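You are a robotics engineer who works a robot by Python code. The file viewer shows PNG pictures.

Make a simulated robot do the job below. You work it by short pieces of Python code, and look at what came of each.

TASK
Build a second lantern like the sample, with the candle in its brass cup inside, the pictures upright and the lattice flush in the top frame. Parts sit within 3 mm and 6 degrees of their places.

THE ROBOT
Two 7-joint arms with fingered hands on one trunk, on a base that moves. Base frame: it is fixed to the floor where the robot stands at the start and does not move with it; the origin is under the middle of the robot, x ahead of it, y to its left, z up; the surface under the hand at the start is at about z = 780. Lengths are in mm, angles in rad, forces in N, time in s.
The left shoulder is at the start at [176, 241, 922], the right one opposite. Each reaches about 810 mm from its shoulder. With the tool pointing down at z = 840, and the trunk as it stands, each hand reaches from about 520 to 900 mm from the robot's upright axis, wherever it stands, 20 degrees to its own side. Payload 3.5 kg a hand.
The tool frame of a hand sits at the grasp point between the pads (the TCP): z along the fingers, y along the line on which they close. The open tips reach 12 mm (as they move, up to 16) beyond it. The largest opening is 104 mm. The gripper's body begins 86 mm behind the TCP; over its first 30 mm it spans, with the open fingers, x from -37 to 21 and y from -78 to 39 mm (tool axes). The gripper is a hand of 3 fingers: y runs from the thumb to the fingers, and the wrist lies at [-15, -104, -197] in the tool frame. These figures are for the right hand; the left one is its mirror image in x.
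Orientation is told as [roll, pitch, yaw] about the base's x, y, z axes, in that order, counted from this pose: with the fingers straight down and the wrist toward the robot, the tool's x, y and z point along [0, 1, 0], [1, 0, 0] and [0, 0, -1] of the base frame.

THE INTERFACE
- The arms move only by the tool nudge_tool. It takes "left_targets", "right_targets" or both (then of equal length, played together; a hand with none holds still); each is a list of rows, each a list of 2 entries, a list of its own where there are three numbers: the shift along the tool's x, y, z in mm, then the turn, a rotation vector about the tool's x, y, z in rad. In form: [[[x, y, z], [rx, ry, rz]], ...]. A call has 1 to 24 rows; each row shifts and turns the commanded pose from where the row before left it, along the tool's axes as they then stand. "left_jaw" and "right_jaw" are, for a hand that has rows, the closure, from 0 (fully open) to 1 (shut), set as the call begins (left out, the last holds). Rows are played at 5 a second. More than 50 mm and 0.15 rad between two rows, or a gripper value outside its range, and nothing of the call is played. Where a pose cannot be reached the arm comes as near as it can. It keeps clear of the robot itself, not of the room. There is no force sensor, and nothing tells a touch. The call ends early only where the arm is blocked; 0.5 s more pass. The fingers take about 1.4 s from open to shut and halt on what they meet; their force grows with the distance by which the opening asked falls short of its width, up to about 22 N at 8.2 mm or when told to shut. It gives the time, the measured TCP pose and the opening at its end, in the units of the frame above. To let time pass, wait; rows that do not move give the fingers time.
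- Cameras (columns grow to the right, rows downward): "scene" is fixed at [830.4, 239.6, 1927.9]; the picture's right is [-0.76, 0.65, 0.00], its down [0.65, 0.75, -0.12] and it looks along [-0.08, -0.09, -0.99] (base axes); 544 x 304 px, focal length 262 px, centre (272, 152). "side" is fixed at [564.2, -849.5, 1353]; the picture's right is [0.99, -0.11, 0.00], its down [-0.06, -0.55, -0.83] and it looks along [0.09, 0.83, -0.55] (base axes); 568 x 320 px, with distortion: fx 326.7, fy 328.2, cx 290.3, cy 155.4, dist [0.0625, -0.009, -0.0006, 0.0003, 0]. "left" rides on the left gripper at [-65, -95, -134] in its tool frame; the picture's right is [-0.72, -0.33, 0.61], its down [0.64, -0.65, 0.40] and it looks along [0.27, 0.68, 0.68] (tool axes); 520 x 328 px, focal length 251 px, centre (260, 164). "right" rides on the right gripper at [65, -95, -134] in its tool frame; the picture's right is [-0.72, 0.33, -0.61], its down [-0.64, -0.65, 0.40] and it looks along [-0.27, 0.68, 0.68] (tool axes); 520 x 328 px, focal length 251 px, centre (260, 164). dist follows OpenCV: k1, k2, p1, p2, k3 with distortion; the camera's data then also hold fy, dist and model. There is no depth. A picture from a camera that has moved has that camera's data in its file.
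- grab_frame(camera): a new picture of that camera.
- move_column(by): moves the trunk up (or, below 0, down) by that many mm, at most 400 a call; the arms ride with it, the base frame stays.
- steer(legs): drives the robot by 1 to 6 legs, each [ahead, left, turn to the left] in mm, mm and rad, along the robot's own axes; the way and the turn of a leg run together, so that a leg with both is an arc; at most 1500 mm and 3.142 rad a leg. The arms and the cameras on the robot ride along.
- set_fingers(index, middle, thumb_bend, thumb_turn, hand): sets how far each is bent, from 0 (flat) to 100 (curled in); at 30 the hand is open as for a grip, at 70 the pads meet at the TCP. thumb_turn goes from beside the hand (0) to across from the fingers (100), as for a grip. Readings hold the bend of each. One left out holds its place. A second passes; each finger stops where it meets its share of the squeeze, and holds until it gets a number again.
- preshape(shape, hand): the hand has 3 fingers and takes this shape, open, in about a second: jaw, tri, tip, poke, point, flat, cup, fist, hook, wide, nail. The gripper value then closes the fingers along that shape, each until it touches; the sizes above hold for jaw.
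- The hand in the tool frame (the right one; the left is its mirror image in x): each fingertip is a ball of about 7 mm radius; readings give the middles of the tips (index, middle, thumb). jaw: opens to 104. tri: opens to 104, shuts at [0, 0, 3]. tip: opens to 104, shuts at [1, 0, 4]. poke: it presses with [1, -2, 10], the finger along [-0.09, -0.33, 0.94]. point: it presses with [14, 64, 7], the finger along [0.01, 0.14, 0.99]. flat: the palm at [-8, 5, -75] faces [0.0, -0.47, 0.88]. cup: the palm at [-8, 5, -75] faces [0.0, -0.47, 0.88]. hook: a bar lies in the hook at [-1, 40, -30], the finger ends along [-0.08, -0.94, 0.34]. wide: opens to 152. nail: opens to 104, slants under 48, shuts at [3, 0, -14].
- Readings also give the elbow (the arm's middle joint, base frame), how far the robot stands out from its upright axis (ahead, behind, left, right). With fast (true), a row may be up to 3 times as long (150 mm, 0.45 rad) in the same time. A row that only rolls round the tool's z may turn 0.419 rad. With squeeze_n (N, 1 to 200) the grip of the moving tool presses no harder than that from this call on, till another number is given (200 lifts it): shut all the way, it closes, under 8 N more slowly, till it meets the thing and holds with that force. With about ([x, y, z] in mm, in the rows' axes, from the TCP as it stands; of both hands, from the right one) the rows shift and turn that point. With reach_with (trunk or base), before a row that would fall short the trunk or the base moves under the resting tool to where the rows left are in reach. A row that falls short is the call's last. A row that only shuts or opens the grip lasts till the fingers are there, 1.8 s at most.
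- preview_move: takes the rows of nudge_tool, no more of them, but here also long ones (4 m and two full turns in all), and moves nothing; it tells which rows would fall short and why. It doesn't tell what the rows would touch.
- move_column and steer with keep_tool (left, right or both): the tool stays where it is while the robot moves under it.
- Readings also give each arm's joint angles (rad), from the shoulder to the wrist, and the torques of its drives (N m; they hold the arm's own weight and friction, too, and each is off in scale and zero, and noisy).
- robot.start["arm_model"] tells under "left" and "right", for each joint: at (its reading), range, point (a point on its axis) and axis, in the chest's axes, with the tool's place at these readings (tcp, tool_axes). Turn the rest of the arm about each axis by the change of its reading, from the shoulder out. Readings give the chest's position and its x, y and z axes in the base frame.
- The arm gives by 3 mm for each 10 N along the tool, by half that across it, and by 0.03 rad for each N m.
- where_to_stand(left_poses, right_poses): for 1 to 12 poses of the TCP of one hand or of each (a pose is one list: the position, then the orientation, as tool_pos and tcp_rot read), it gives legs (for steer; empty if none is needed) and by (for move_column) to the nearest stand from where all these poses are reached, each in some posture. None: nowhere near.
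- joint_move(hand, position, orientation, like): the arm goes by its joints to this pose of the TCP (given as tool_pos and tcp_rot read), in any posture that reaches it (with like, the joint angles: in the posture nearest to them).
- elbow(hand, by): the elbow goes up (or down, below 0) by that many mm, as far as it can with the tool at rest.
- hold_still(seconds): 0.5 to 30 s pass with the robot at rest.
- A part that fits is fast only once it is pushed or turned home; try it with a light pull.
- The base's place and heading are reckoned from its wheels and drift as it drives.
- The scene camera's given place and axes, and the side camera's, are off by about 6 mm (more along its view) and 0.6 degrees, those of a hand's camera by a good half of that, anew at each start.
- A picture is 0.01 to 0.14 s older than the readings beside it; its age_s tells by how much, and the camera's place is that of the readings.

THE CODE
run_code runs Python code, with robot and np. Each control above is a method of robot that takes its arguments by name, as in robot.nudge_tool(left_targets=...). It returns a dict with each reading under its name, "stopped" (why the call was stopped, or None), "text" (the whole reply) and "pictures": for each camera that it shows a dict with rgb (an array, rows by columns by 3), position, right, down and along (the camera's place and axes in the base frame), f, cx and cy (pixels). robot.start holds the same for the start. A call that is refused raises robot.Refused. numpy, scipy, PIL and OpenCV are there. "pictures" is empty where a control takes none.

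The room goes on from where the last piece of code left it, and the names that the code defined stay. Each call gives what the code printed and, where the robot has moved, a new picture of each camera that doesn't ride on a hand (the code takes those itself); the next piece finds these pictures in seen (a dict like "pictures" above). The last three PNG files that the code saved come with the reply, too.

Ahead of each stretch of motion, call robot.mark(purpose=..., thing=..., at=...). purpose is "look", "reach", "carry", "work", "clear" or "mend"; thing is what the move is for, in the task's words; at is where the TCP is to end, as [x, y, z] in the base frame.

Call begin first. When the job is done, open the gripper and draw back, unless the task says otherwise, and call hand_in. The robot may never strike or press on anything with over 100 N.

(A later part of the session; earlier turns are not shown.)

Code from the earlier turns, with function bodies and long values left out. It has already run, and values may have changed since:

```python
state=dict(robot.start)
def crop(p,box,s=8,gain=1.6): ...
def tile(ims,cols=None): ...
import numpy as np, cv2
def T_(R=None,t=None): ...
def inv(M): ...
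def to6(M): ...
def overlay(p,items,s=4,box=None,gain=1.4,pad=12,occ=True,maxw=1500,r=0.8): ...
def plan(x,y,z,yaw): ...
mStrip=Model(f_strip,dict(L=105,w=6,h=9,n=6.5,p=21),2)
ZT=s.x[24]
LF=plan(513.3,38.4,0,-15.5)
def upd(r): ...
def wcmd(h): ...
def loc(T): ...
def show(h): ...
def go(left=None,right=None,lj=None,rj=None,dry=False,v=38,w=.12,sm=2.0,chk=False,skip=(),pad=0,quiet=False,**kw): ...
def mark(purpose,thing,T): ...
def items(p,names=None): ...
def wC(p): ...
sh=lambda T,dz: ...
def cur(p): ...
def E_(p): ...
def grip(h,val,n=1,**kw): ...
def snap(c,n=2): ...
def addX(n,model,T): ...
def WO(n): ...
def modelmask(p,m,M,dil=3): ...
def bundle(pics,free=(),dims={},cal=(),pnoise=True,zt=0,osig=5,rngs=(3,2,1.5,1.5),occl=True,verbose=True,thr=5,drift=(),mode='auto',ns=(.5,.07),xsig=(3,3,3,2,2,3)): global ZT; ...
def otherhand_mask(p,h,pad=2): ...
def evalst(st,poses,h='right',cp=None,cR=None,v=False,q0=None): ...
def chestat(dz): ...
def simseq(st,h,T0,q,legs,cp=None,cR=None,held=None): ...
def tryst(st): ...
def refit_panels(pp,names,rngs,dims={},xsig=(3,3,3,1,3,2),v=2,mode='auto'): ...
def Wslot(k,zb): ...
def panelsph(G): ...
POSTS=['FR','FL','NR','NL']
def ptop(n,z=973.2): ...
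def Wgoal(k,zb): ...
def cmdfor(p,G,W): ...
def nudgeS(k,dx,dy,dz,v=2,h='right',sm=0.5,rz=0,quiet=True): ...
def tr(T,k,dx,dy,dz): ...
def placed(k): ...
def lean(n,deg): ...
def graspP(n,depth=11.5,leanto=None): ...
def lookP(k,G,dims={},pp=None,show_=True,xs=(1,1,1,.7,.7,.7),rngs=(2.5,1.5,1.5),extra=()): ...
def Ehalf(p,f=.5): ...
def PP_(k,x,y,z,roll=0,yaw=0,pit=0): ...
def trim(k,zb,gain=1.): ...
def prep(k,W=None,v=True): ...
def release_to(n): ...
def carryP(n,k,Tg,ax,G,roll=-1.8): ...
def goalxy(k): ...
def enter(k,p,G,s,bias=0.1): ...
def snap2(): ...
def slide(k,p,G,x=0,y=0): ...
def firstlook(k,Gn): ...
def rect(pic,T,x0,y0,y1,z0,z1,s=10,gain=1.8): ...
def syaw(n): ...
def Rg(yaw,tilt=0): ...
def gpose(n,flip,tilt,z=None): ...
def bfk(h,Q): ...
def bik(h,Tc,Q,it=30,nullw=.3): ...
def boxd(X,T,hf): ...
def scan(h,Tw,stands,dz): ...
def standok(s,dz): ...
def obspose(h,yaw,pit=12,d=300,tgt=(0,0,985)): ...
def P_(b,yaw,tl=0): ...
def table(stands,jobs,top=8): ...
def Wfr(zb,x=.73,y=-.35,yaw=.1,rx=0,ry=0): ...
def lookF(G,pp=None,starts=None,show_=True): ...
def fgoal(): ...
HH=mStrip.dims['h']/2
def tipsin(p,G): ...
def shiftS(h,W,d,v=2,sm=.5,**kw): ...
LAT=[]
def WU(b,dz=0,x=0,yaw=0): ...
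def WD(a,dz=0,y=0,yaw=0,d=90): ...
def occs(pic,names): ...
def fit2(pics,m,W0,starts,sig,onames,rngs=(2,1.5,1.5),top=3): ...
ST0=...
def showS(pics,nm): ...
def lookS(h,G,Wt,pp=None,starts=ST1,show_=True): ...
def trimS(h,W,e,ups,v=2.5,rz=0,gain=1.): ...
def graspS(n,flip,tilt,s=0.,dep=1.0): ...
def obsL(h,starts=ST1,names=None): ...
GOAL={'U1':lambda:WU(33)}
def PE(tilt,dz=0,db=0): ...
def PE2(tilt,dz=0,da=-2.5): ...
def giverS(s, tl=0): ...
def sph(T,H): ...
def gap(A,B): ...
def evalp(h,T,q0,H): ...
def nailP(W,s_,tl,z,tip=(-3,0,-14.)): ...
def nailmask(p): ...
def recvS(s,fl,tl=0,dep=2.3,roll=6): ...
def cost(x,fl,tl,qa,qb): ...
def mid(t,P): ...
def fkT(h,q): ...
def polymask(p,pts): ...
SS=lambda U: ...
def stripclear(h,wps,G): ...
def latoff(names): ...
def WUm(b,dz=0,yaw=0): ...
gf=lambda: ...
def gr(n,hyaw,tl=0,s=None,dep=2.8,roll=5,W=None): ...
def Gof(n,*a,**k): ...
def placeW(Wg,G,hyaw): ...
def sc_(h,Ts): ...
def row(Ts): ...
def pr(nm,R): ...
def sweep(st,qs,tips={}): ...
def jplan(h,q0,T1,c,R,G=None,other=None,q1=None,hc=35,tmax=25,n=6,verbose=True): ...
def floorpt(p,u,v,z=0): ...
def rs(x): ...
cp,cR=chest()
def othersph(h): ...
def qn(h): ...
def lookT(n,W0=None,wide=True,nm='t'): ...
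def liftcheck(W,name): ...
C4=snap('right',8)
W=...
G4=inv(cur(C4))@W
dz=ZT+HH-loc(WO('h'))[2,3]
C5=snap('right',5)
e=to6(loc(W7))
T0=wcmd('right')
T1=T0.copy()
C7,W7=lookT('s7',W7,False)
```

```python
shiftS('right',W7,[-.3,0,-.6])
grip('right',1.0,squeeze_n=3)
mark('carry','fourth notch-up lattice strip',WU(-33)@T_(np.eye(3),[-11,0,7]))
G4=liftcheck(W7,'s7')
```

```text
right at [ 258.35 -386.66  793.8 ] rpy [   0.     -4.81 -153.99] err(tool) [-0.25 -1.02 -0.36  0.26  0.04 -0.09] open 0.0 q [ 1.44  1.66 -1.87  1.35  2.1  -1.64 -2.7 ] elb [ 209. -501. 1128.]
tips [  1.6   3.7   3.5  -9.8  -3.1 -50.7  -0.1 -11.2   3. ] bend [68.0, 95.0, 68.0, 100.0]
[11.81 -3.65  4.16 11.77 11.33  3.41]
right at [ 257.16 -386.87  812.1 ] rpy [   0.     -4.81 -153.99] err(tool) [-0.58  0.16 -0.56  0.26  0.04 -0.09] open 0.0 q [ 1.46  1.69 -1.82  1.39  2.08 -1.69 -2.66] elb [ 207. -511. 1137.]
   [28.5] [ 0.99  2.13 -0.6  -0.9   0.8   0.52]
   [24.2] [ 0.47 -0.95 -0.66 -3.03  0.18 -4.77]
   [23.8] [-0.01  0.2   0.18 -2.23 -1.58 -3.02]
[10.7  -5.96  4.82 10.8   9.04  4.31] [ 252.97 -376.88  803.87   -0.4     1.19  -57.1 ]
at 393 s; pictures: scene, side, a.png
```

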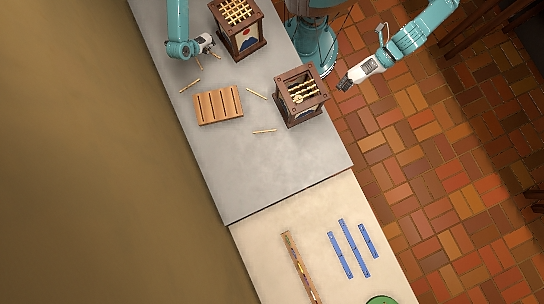

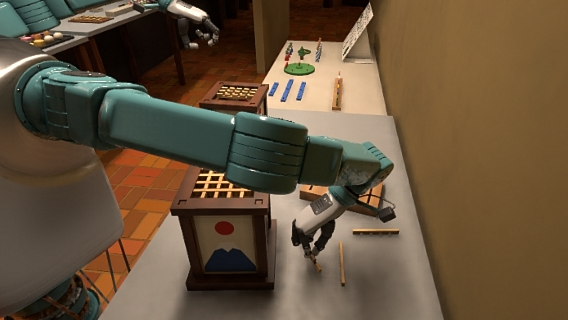

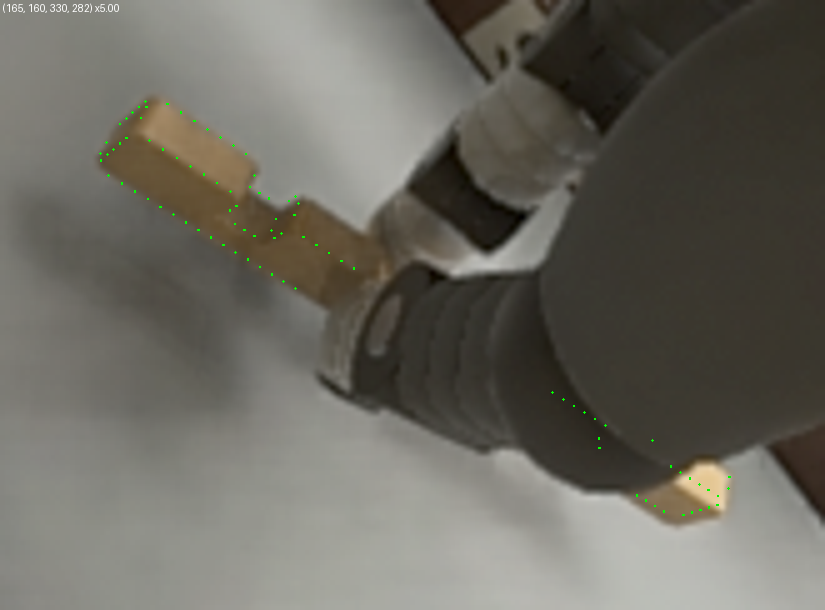

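```python
C4=snap('right',8)
W=fit2([C4],mStrip,cur(C4)@G4,[[x,y,z,0,ry,rz] for x in(0,1.5) for y in(-1,1) for z in(0,) for ry in(-2.5,-1,1) for rz in(-2,0,2)],(1.5,1.5,1,3,1.5,2),[],top=4); addX('h','strip',W); G4=inv(cur(C4))@W
print(tipsin(C4,G4).ravel(),to6(loc(W)),fit2.sd)
overlay(C4,items(C4,['h']),5,gain=2,pad=20).save('a.png')
Wg=placeW(WUm(-33),G4,90); YU4=0 if Wg[:3,0]@WUm(-33)[:3,0]>0 else 180; print(YU4)
Thov=WUm(-33,18,YU4)@inv(G4)
w2,q2=jplan('right',qn('right'),sh(Thov,28),cp,cR,G=G4,other=othersph('left'))
w2=w2+[(Thov,12)]
go(right=w2,dry=True); stripclear('right',w2,G4)
```

```text
[44.3] [ 0.26  1.28  0.54 -0.93 -0.86 -0.68]
   [43.6] [ 0.1   1.02  0.19 -0.91 -0.38 -0.96]
   [38.1] [ 0.42  0.64 -0.37 -0.85  0.62 -1.64]
   [37.8] [ 0.56  0.88 -0.04 -0.83  0.25 -1.42]
[10.59 -7.19  4.   10.5   7.82  3.73] [ 254.2  -376.4   804.39   -1.69    0.86  -57.76] [0.29 0.42 0.6  0.98 0.47 0.32]
180
q1 [ 1.66  1.05 -1.14  2.2   1.15 -1.51  0.98] min hand/arm/body/other/margin [ 33.  80. 118. 112.  34.] [(254, -315, 857), (224, -237, 915), (160, -166, 982), (84, -116, 1028), (29, -75, 1040)]
right 23 rows ikerr 0 margin (np.float64(0.29), 4, 21) q [ 1.81  1.1  -1.4   2.23  1.12 -1.37  1.05] elb [ 196. -332. 1153.] {('table', 'hand'): (23, 0, 20), ('sample', 'hand'): (29, 5, 9), ('lantern', 'hand'): (8, 22, 20)}
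arm-arm 95.0
every row is in reach
[21, 30, 44, 59, 57, 60, 48, 37, 46, 70, 94, 68, 47, 35, 33, 35, 36, 35, 34, 28, 18, 9, 6]
at 393 s; pictures: scene, side, a.png
```

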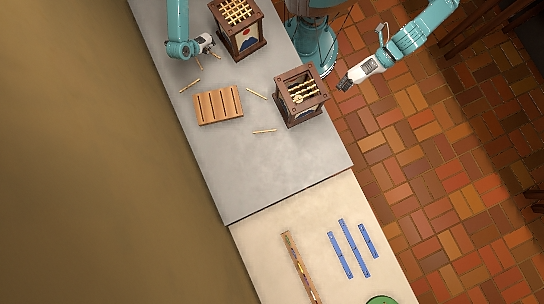

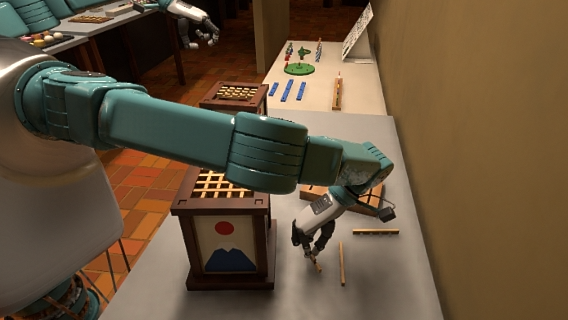

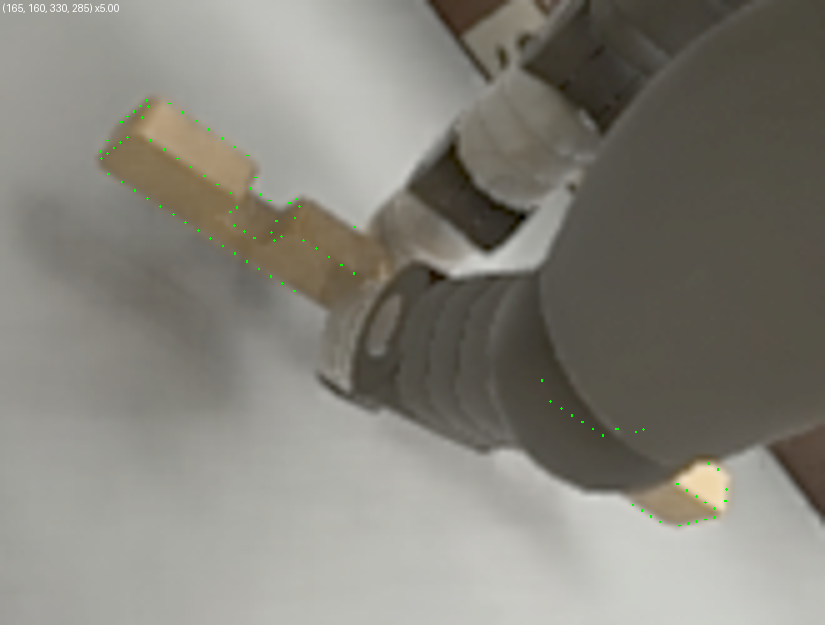

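```python
go(right=w2,w=.105)
h='right'; gf=lambda:WUm(-33,0,YU4)
p,q,G4=lookS(h,G4,gf,starts=ST0); print(latoff(LAT))
```

```text
right at [  -9.94  -29.43 1009.5 ] rpy [-0.29 -3.21 84.19] err(tool) [ 1.42  0.19 -0.08 -0.24  0.08 -0.36] open 0.0 q [ 1.83  1.1  -1.46  2.22  1.11 -1.33  1.06] elb [ 198. -335. 1165.]
   [66.  33.3] [ 0.45  0.57  0.19  2.5   0.17 -2.25]
   [40.6 31.8] [ 0.46 -0.08  0.31  0.85  0.98 -1.59]
   [45.6 20.3] [ 0.33 -0.73 -0.69  2.07 -0.59 -0.66]
track [-0.    0.26 -1.06 -0.2  -0.03 -0.3 ] top [  0.79  -0.17 990.03  -0.01  -0.11   0.09]
strip vs goal (along, across, up, roll, pitch, yaw) [ 0.48  0.29 19.26  2.31  0.19 -1.96] sd [0.12 0.08 0.14 0.66 0.18 0.11] | tips [10.42 -7.18  4.17  9.62  8.85  4.75]
[[ 0.25  0.06 -0.29]
 [ 0.34  0.27  0.02]
 [-0.12  0.35  0.01]]
at 399 s; pictures: scene, side, a.png
```

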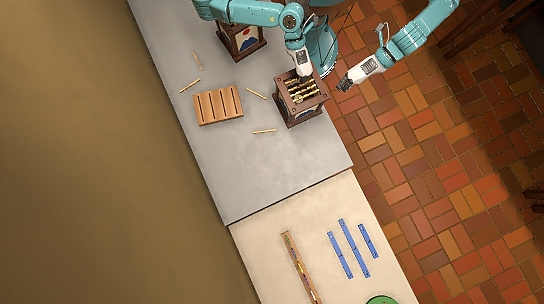

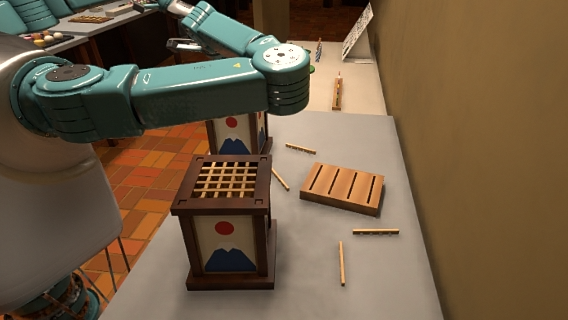

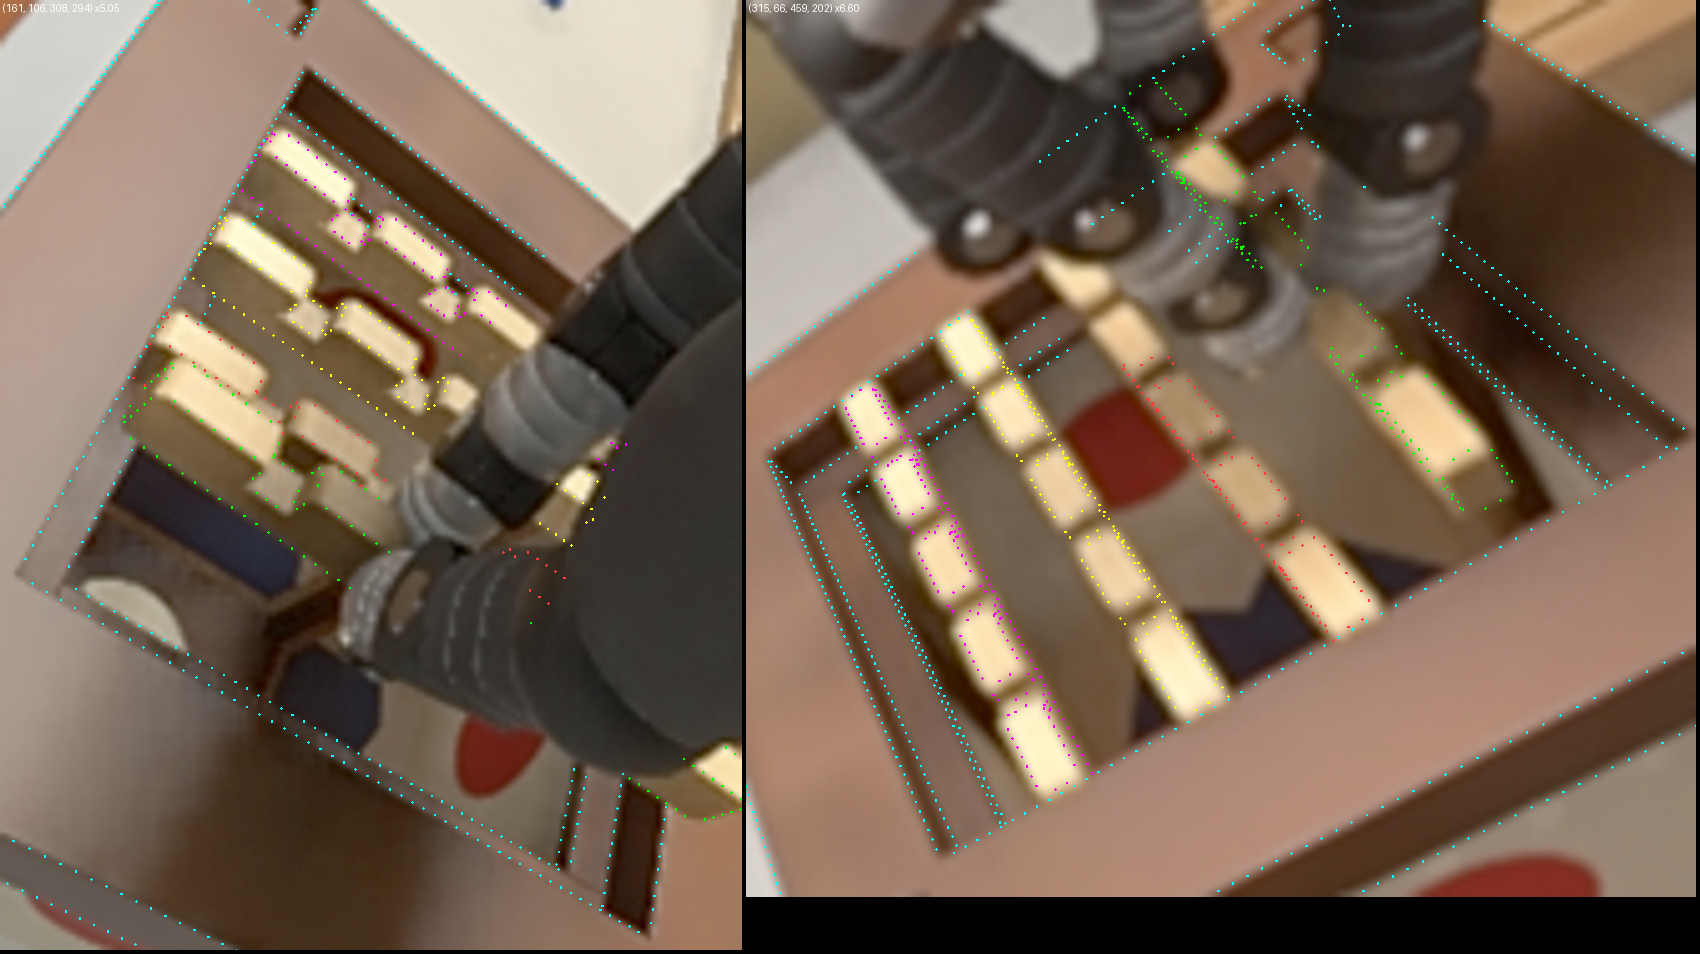

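```python
go(right=[(E_(p)@WUm(-33,13.3,YU4)@inv(G4),2.5)],sm=.5,quiet=True)
p,q,G4=lookS(h,G4,gf); print(latoff(LAT))
```

```text
[62.7 35.8] [-0.01 -0.06 -0.02 -0.07  0.06 -0.07]
track [-0.37 -0.29 -0.61  0.11 -0.33  0.12] top [  0.84  -0.14 990.03  -0.01  -0.1    0.11]
strip vs goal (along, across, up, roll, pitch, yaw) [-0.31  0.65 12.83  0.27  0.32 -0.52] sd [0.11 0.09 0.13 0.72 0.17 0.11] | tips [10.43 -7.1   4.19  9.6   8.91  4.79]
[[ 0.22  0.03 -0.31]
 [ 0.29  0.25 -0.  ]
 [-0.17  0.33 -0.02]]
at 400 s; pictures: scene, side, a.png
```

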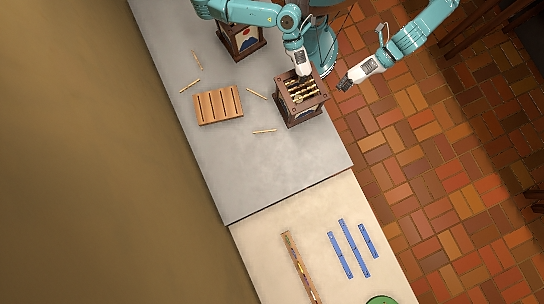

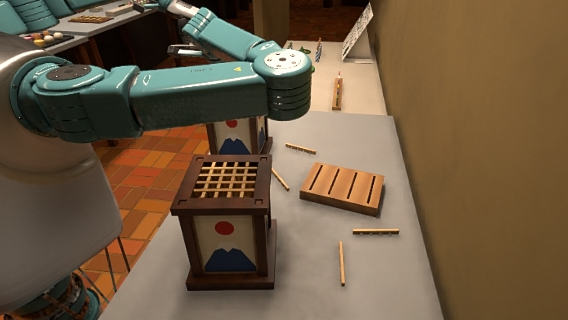

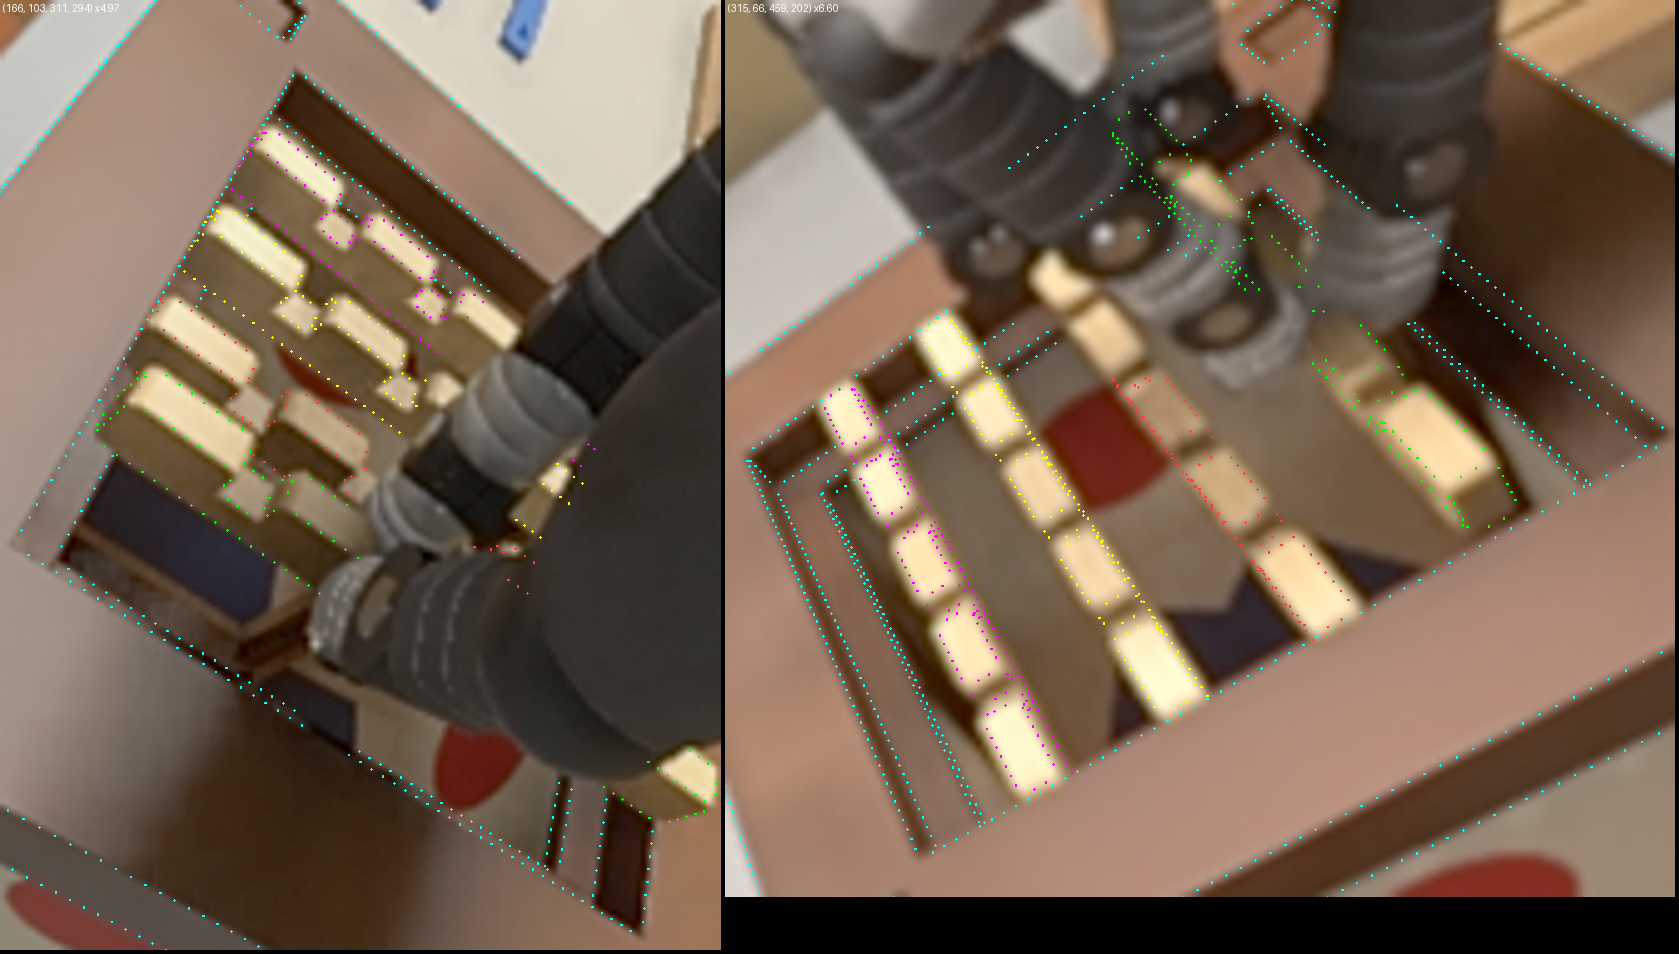

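```python
e=lookS.e.copy(); e[1]*=.6
trimS(h,gf(),e,[12.6,2.0],rz=-e[5])
p,q,G4=lookS(h,G4,gf); print(latoff(LAT))
```

```text
[52.8 21.5] [ 0.07  0.02  0.06 -0.05 -0.   -0.1 ]
track [ 0.36 -0.04 -0.49 -0.05  0.15  0.2 ] top [  0.86  -0.15 990.01  -0.02  -0.1    0.09]
strip vs goal (along, across, up, roll, pitch, yaw) [ 0.82 -0.05  1.89 -0.   -0.15 -0.13] sd [0.13 0.11 0.15 0.85 0.21 0.14] | tips [10.37 -7.11  4.13  9.24  7.71  3.55]
[[ 0.18  0.05 -0.29]
 [ 0.27  0.26  0.02]
 [-0.19  0.34  0.01]]
at 401 s; pictures: scene, side, a.png
```

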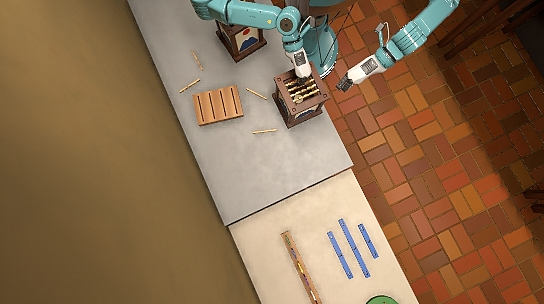

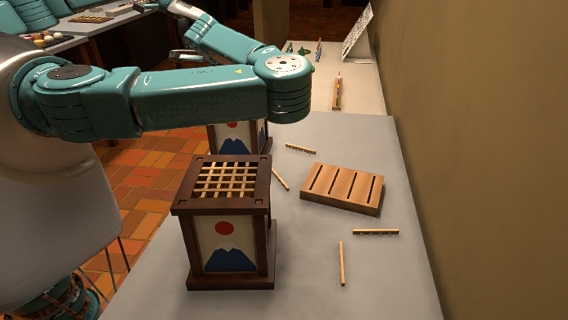

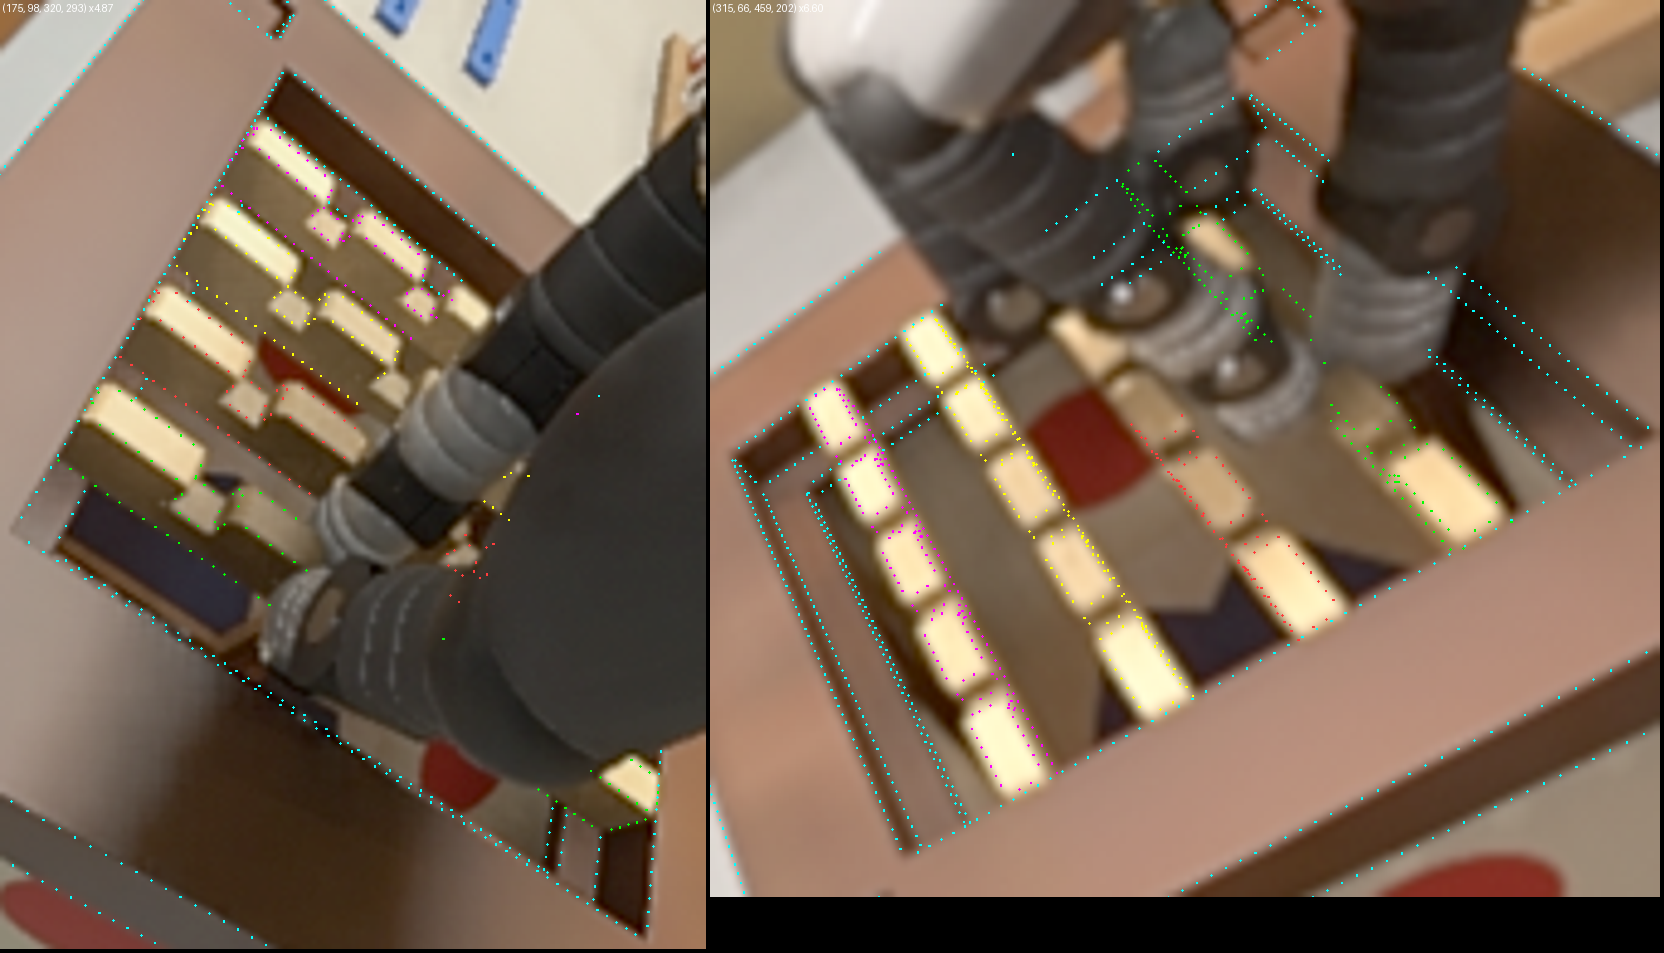

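```python
e=lookS.e.copy(); e[0]*=.6
trimS(h,gf(),e,[0.9],v=1.2)
p,q,G4=lookS(h,G4,gf); print(latoff(LAT))
```

```text
[51.8 23.9] [ 0.09 -0.02  0.07 -0.19  0.05 -0.06]
track [ 0.23 -0.21 -0.62 -0.05  0.16  0.2 ] top [  0.86  -0.13 990.03  -0.04  -0.11   0.11]
strip vs goal (along, across, up, roll, pitch, yaw) [ 0.31  0.18  1.06 -0.2  -0.12 -0.2 ] sd [0.13 0.11 0.15 0.85 0.21 0.15] | tips [10.29 -7.09  4.04  9.14  7.72  3.51]
[[ 0.2   0.03 -0.31]
 [ 0.27  0.24  0.  ]
 [-0.19  0.32 -0.01]]
at 402 s; pictures: scene, side, a.png
```

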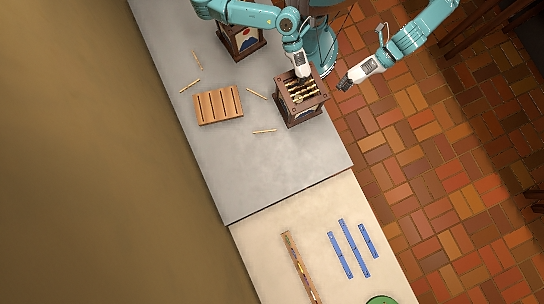

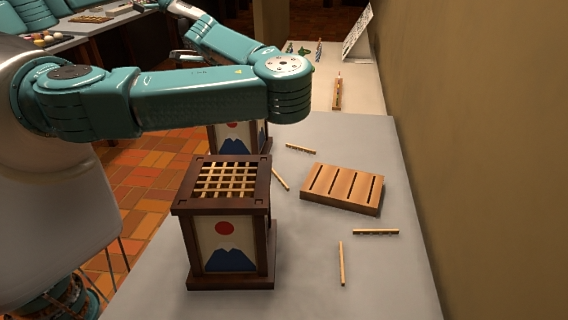

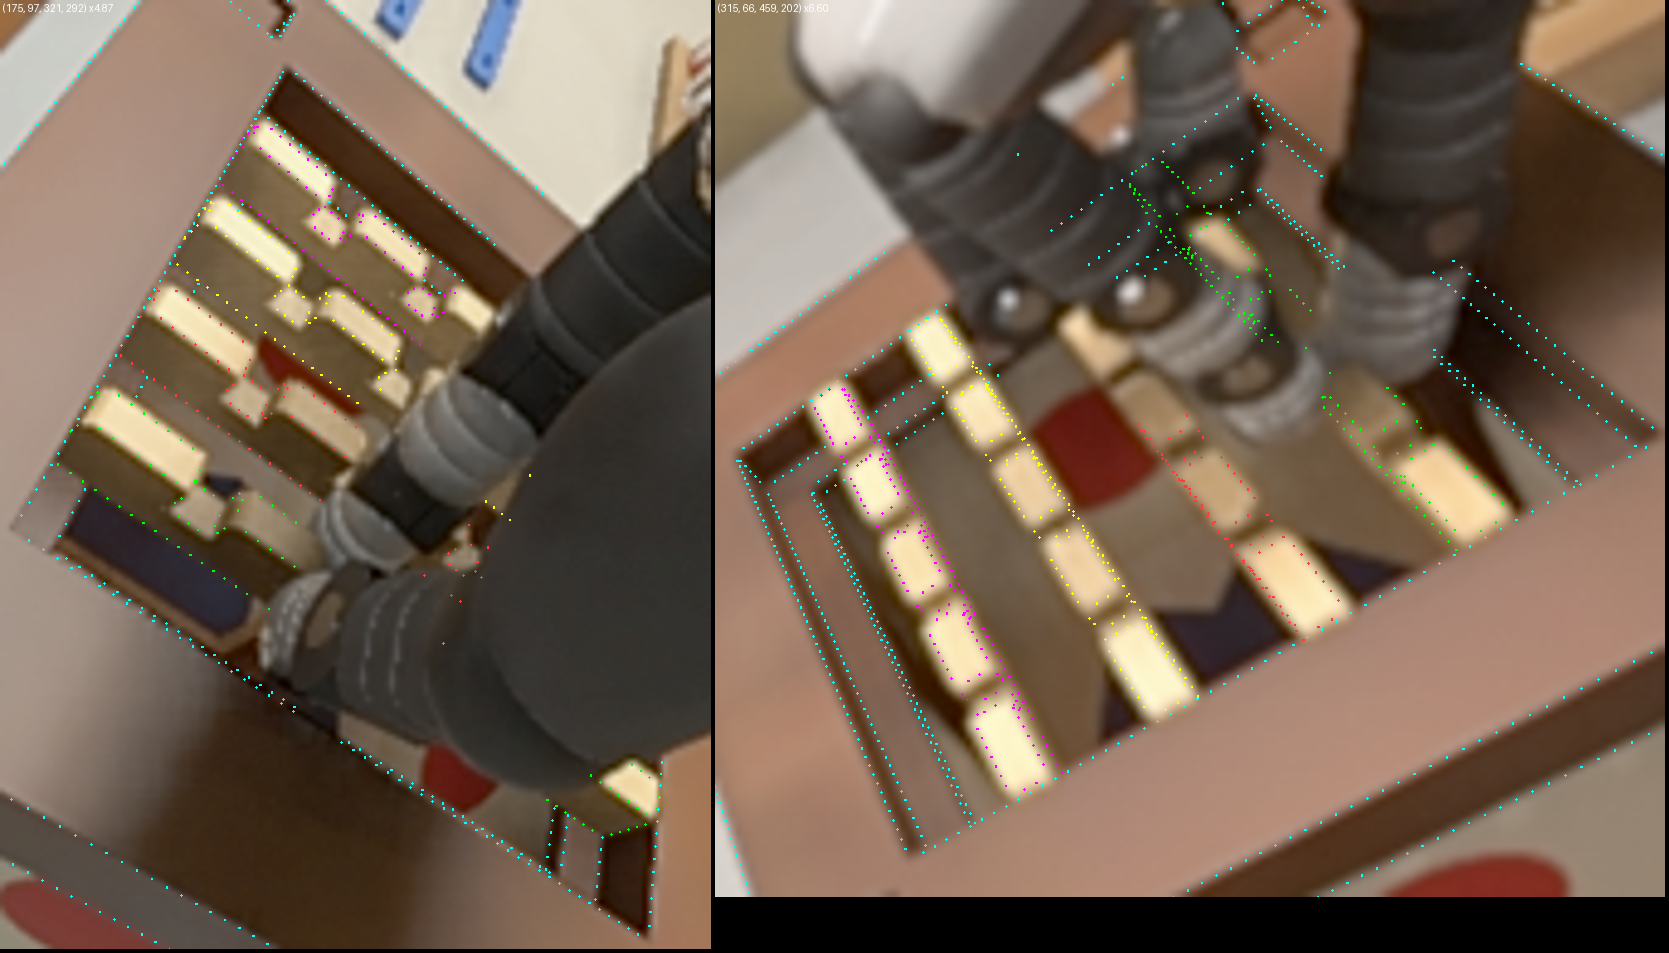

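```python
e=lookS.e.copy(); e[0]*=.7
trimS(h,gf(),e,[-0.15],v=1.2)
p,q,G4=lookS(h,G4,gf); print(latoff(LAT))
```

```text
[51.5 22.6] [-0.06 -0.01  0.26  1.44  0.08 -0.03]
track [ 0.57 -0.14 -1.42 -0.09  0.14  0.22] top [  0.8   -0.14 990.01  -0.04  -0.1    0.08]
strip vs goal (along, across, up, roll, pitch, yaw) [ 0.35 -0.02  0.93  1.19 -0.01 -0.25] sd [0.13 0.11 0.15 0.83 0.22 0.14] | tips [10.35 -6.99  3.97  9.2   7.81  3.07]
[[ 0.24  0.04 -0.28]
 [ 0.32  0.25  0.03]
 [-0.13  0.33  0.01]]
at 402 s; pictures: scene, side, a.png
```

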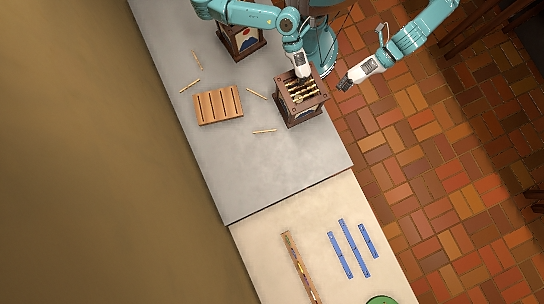

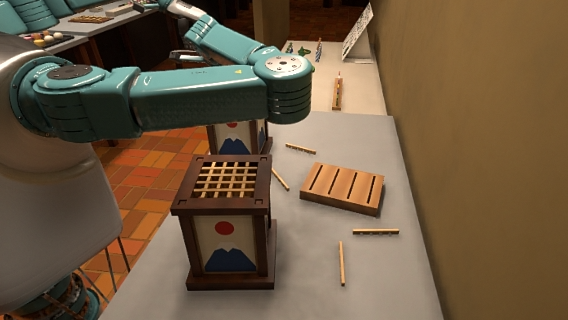

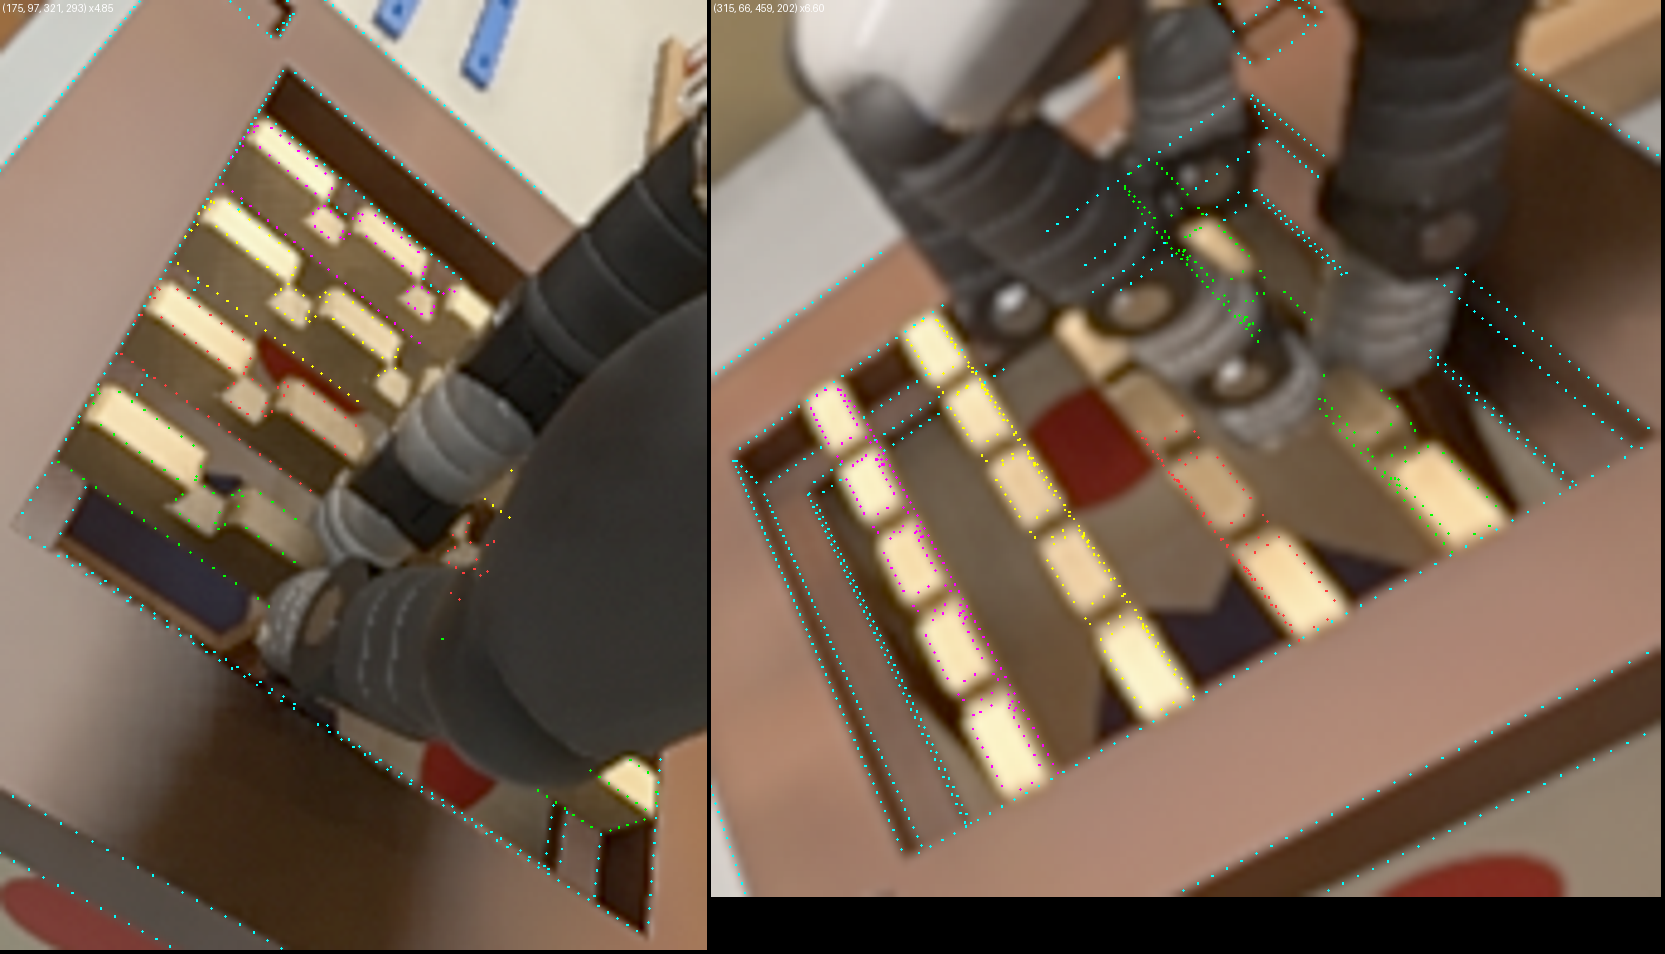

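```python
def fitall(pics,names,free_z=False):
    for n in names:
        G=GOAL[n](); e=to6(inv(G)@WO(n)); W0=G@plan(e[0],e[1],.33*np.sign(G[2,2]),e[5])
        W=fit2(pics,mStrip,W0,[[x,y,0,0,0,0] for x in(-.7,.7) for y in(-.7,.7)],(1,1,1 if free_z else .05,.1,.3 if free_z else .05,1),['top']+[m for m in names if m!=n],top=1)
        if not free_z: addX(n,'strip',W)
        M=inv(WO('top'))@W; G0=inv(WO('top'))@G; print(n,'a,b,z',(M-G0)[:3,3].round(2),'yaw',to6(M@inv(G0))[5].round(2))
addX('U4','strip',WO('h')); GOAL['U4']=lambda:WU(-33,yaw=YU4)
fitall([p,q],LAT+['U4'],True); print(); fitall([p,q],LAT+['U4'])
```

```text
[49.8 45.7] [ 0.21  0.64 -0.47  0.01 -0.05 -0.15]
U1 a,b,z [ 0.45  0.67 -0.14] yaw -0.44
   [36.2 55.5] [-0.1   0.02 -0.28  0.01  0.05 -0.42]
U2 a,b,z [0.42 0.24 0.05] yaw -0.39
   [48.3 21.3] [-0.05 -0.12  0.17 -0.    0.05  0.25]
U3 a,b,z [-0.18  0.21  0.5 ] yaw 0.27
   [48.  23.4] [ 0.   -0.16  0.51  0.01 -0.04  0.04]
U4 a,b,z [-0.21  0.39  0.84] yaw -0.29

   [46.7 42.7] [ 0.02  0.42 -0.02  0.   -0.01  0.03]
U1 a,b,z [0.26 0.45 0.31] yaw -0.25
   [33.9 54.1] [ 0.21  0.1  -0.01  0.01  0.01 -0.31]
U2 a,b,z [0.11 0.15 0.32] yaw -0.29
   [47.3 21.1] [-0.07 -0.03  0.01 -0.    0.    0.18]
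U3 a,b,z [-0.2   0.3   0.34] yaw 0.19
   [44.2 18.8] [-0.15 -0.36  0.02  0.01 -0.   -0.06]
U4 a,b,z [-0.06  0.6   0.35] yaw -0.39
at 402 s; pictures: none, as the robot has not moved
```

```python
LAT.append('U4'); T0=wcmd('right'); mark('clear','fourth notch-up lattice strip',sh(T0,30))
print(np.array(state['right_fingertips']).ravel())
r=upd(robot.set_fingers(thumb_bend=65,hand='right')); print(np.array(state['right_fingertips']).ravel(),state['right_bend']); show('right')
p2=snap('right',5); q2=snap('left',5)
tile([crop(p,(175,150,321,293),5,1.6),crop(p2,(175,150,321,293),5,1.6)]).save('a.png')
tile([crop(q,(360,80,460,170),8,1.8),crop(q2,(360,80,460,170),8,1.8)]).save('b.png')
```

```text
[  1.6   3.7   3.5  -7.5  -3.5 -53.   -0.5 -11.    2.7]
[  1.8   2.7   4.5  -7.5  -3.5 -53.    1.3 -15.1   2.8] [70.0, 97.0, 65.0, 100.0]
right at [ -8.97 -29.17 990.2 ] rpy [ 0.29 -5.27 86.08] err(tool) [ 1.25  0.38  0.43 -0.01  0.22  0.2 ] open 2.1 q [ 1.77  1.14 -1.48  2.26  1.02 -1.25  1.06] elb [ 200. -346. 1153.]
at 404 s; pictures: scene, side, a.png, b.png
```

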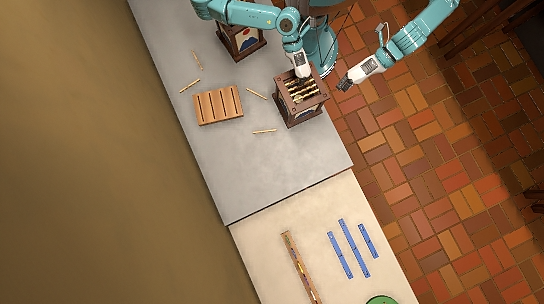

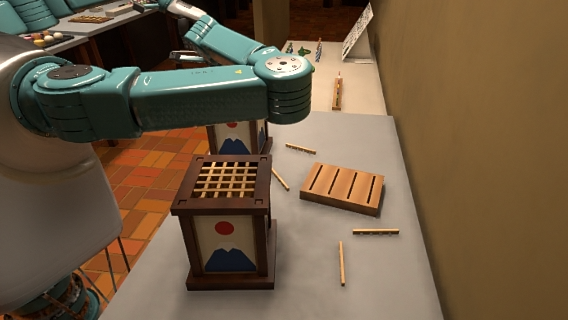

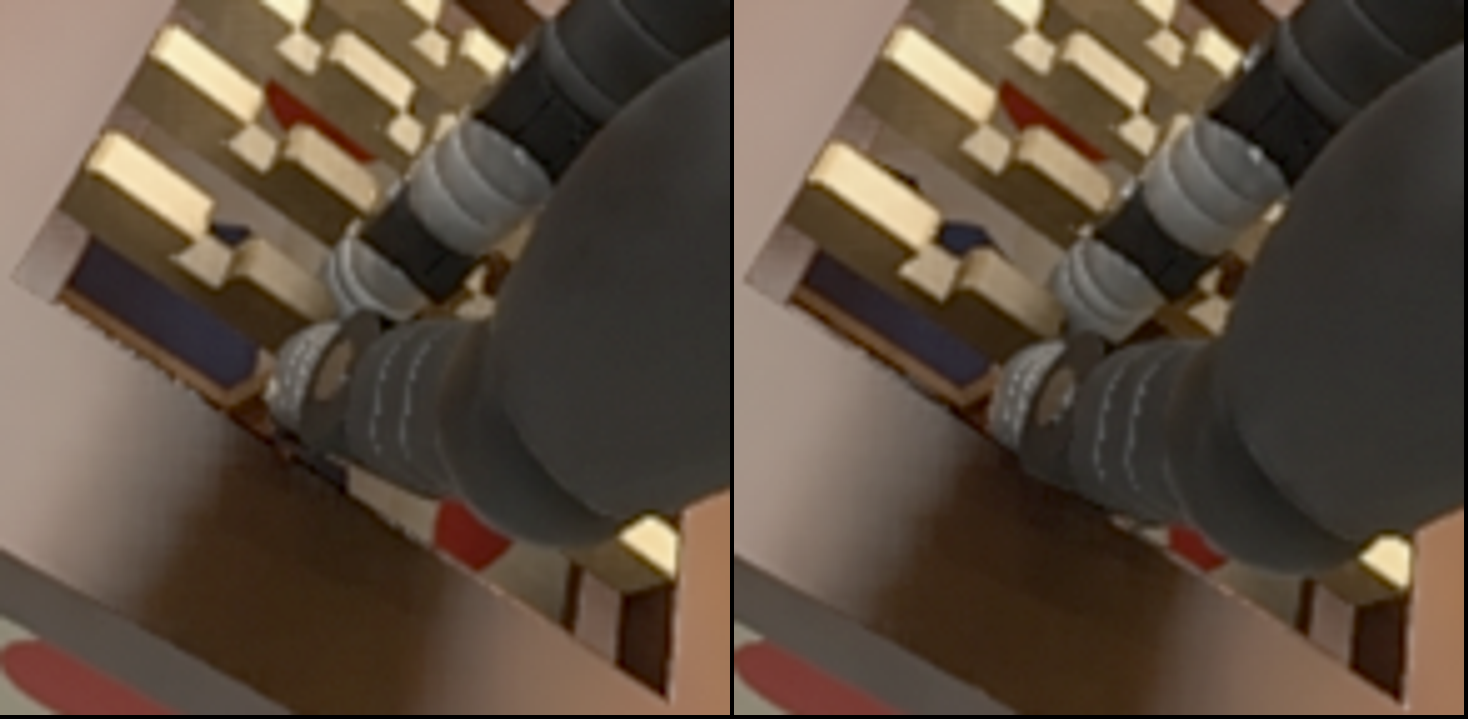

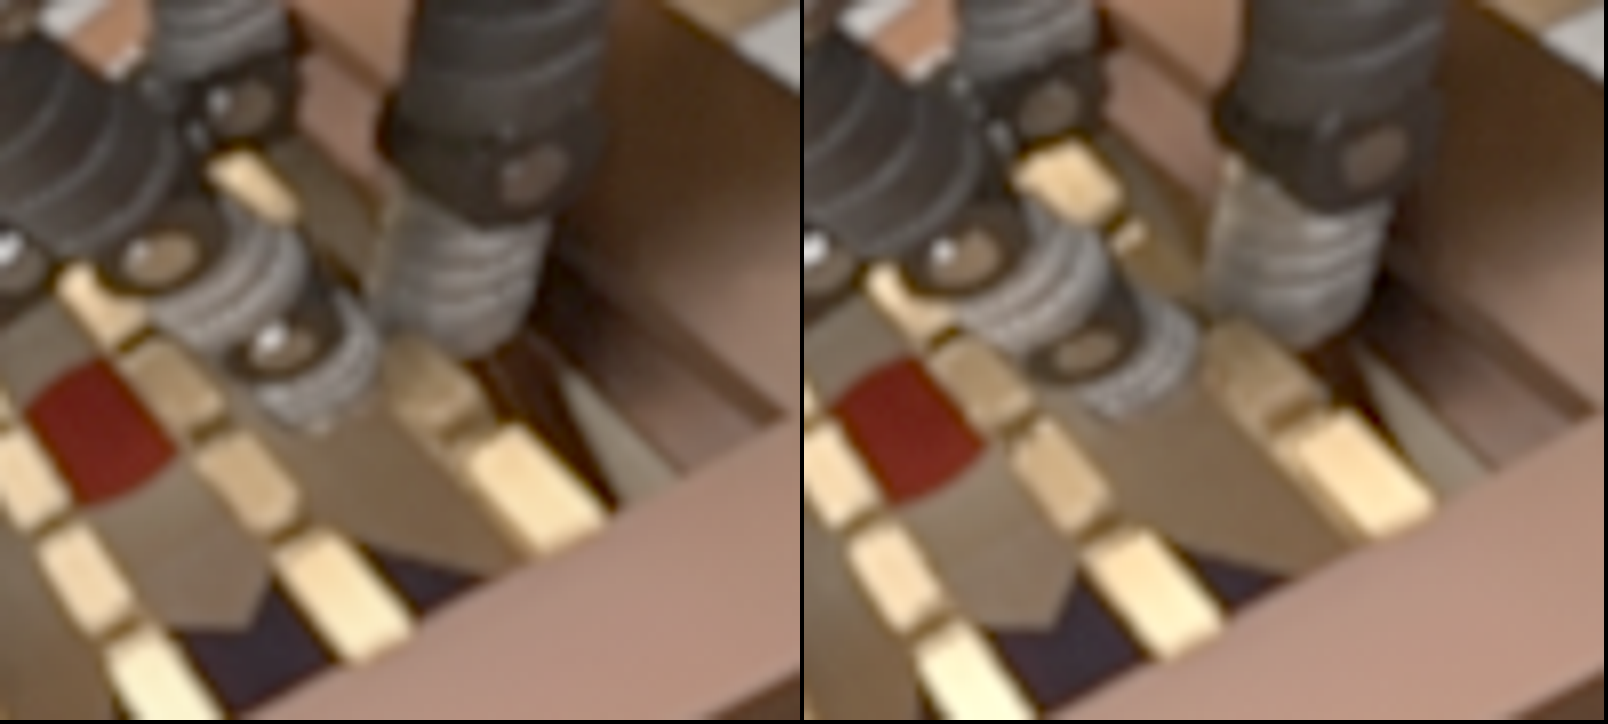

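```python
q2['mask']|=otherhand_mask(q2,'right',pad=0)
pm=[dict(pc,mask=pc['mask']|modelmask(pc,mStrip,inv(wC(pc))@WO('U4'),10)) for pc in(p2,q2)]
bundle([(pm[0],['top','base']+LAT[:3]),(pm[1],['top','base']+POSTS+LAT[:3])],free=['top'],xsig=(.3,.3,.1,.05,.05,.15),verbose=False,rngs=(2.5,1.5,1.5)); p2['dn']=pm[0]['dn']; q2['dn']=pm[1]['dn']
W=fit2([p2,q2],mStrip,WO('U4'),[[0,y,.4,rx,0,rz] for y in(.5,1.5,2.5) for rx in(0,-8,-16) for rz in(-1,1)],(1,1,.5,5,.5,1.5),['top']+LAT[:3],top=4); addX('h','strip',W)
print(to6(inv(gf())@W), tipsin(p2,inv(cur(p2))@W).ravel(), to6(loc(WO('top'))))
showS((p2,q2),['h','top']+LAT[:3])
```

```text
[42.1 34.4] [ 0.22  1.98  0.31 -1.25  0.12 -0.  ]
   [29.6 38.2] [ 0.43  2.48  0.52 -3.72  0.1  -0.85]
   [33.2 28.3] [ 0.25  1.59  0.22 -0.85  0.07  0.62]
   [33.3 24.7] [  0.06   0.96   0.53 -10.12   0.15   0.06]
[ 0.35  1.76  0.64 -1.26  0.09 -0.21] [10.4  -8.2   2.67 11.01  9.67  3.13] [  0.74  -0.25 990.03  -0.05  -0.13   0.14]
at 404 s; pictures: a.png
```

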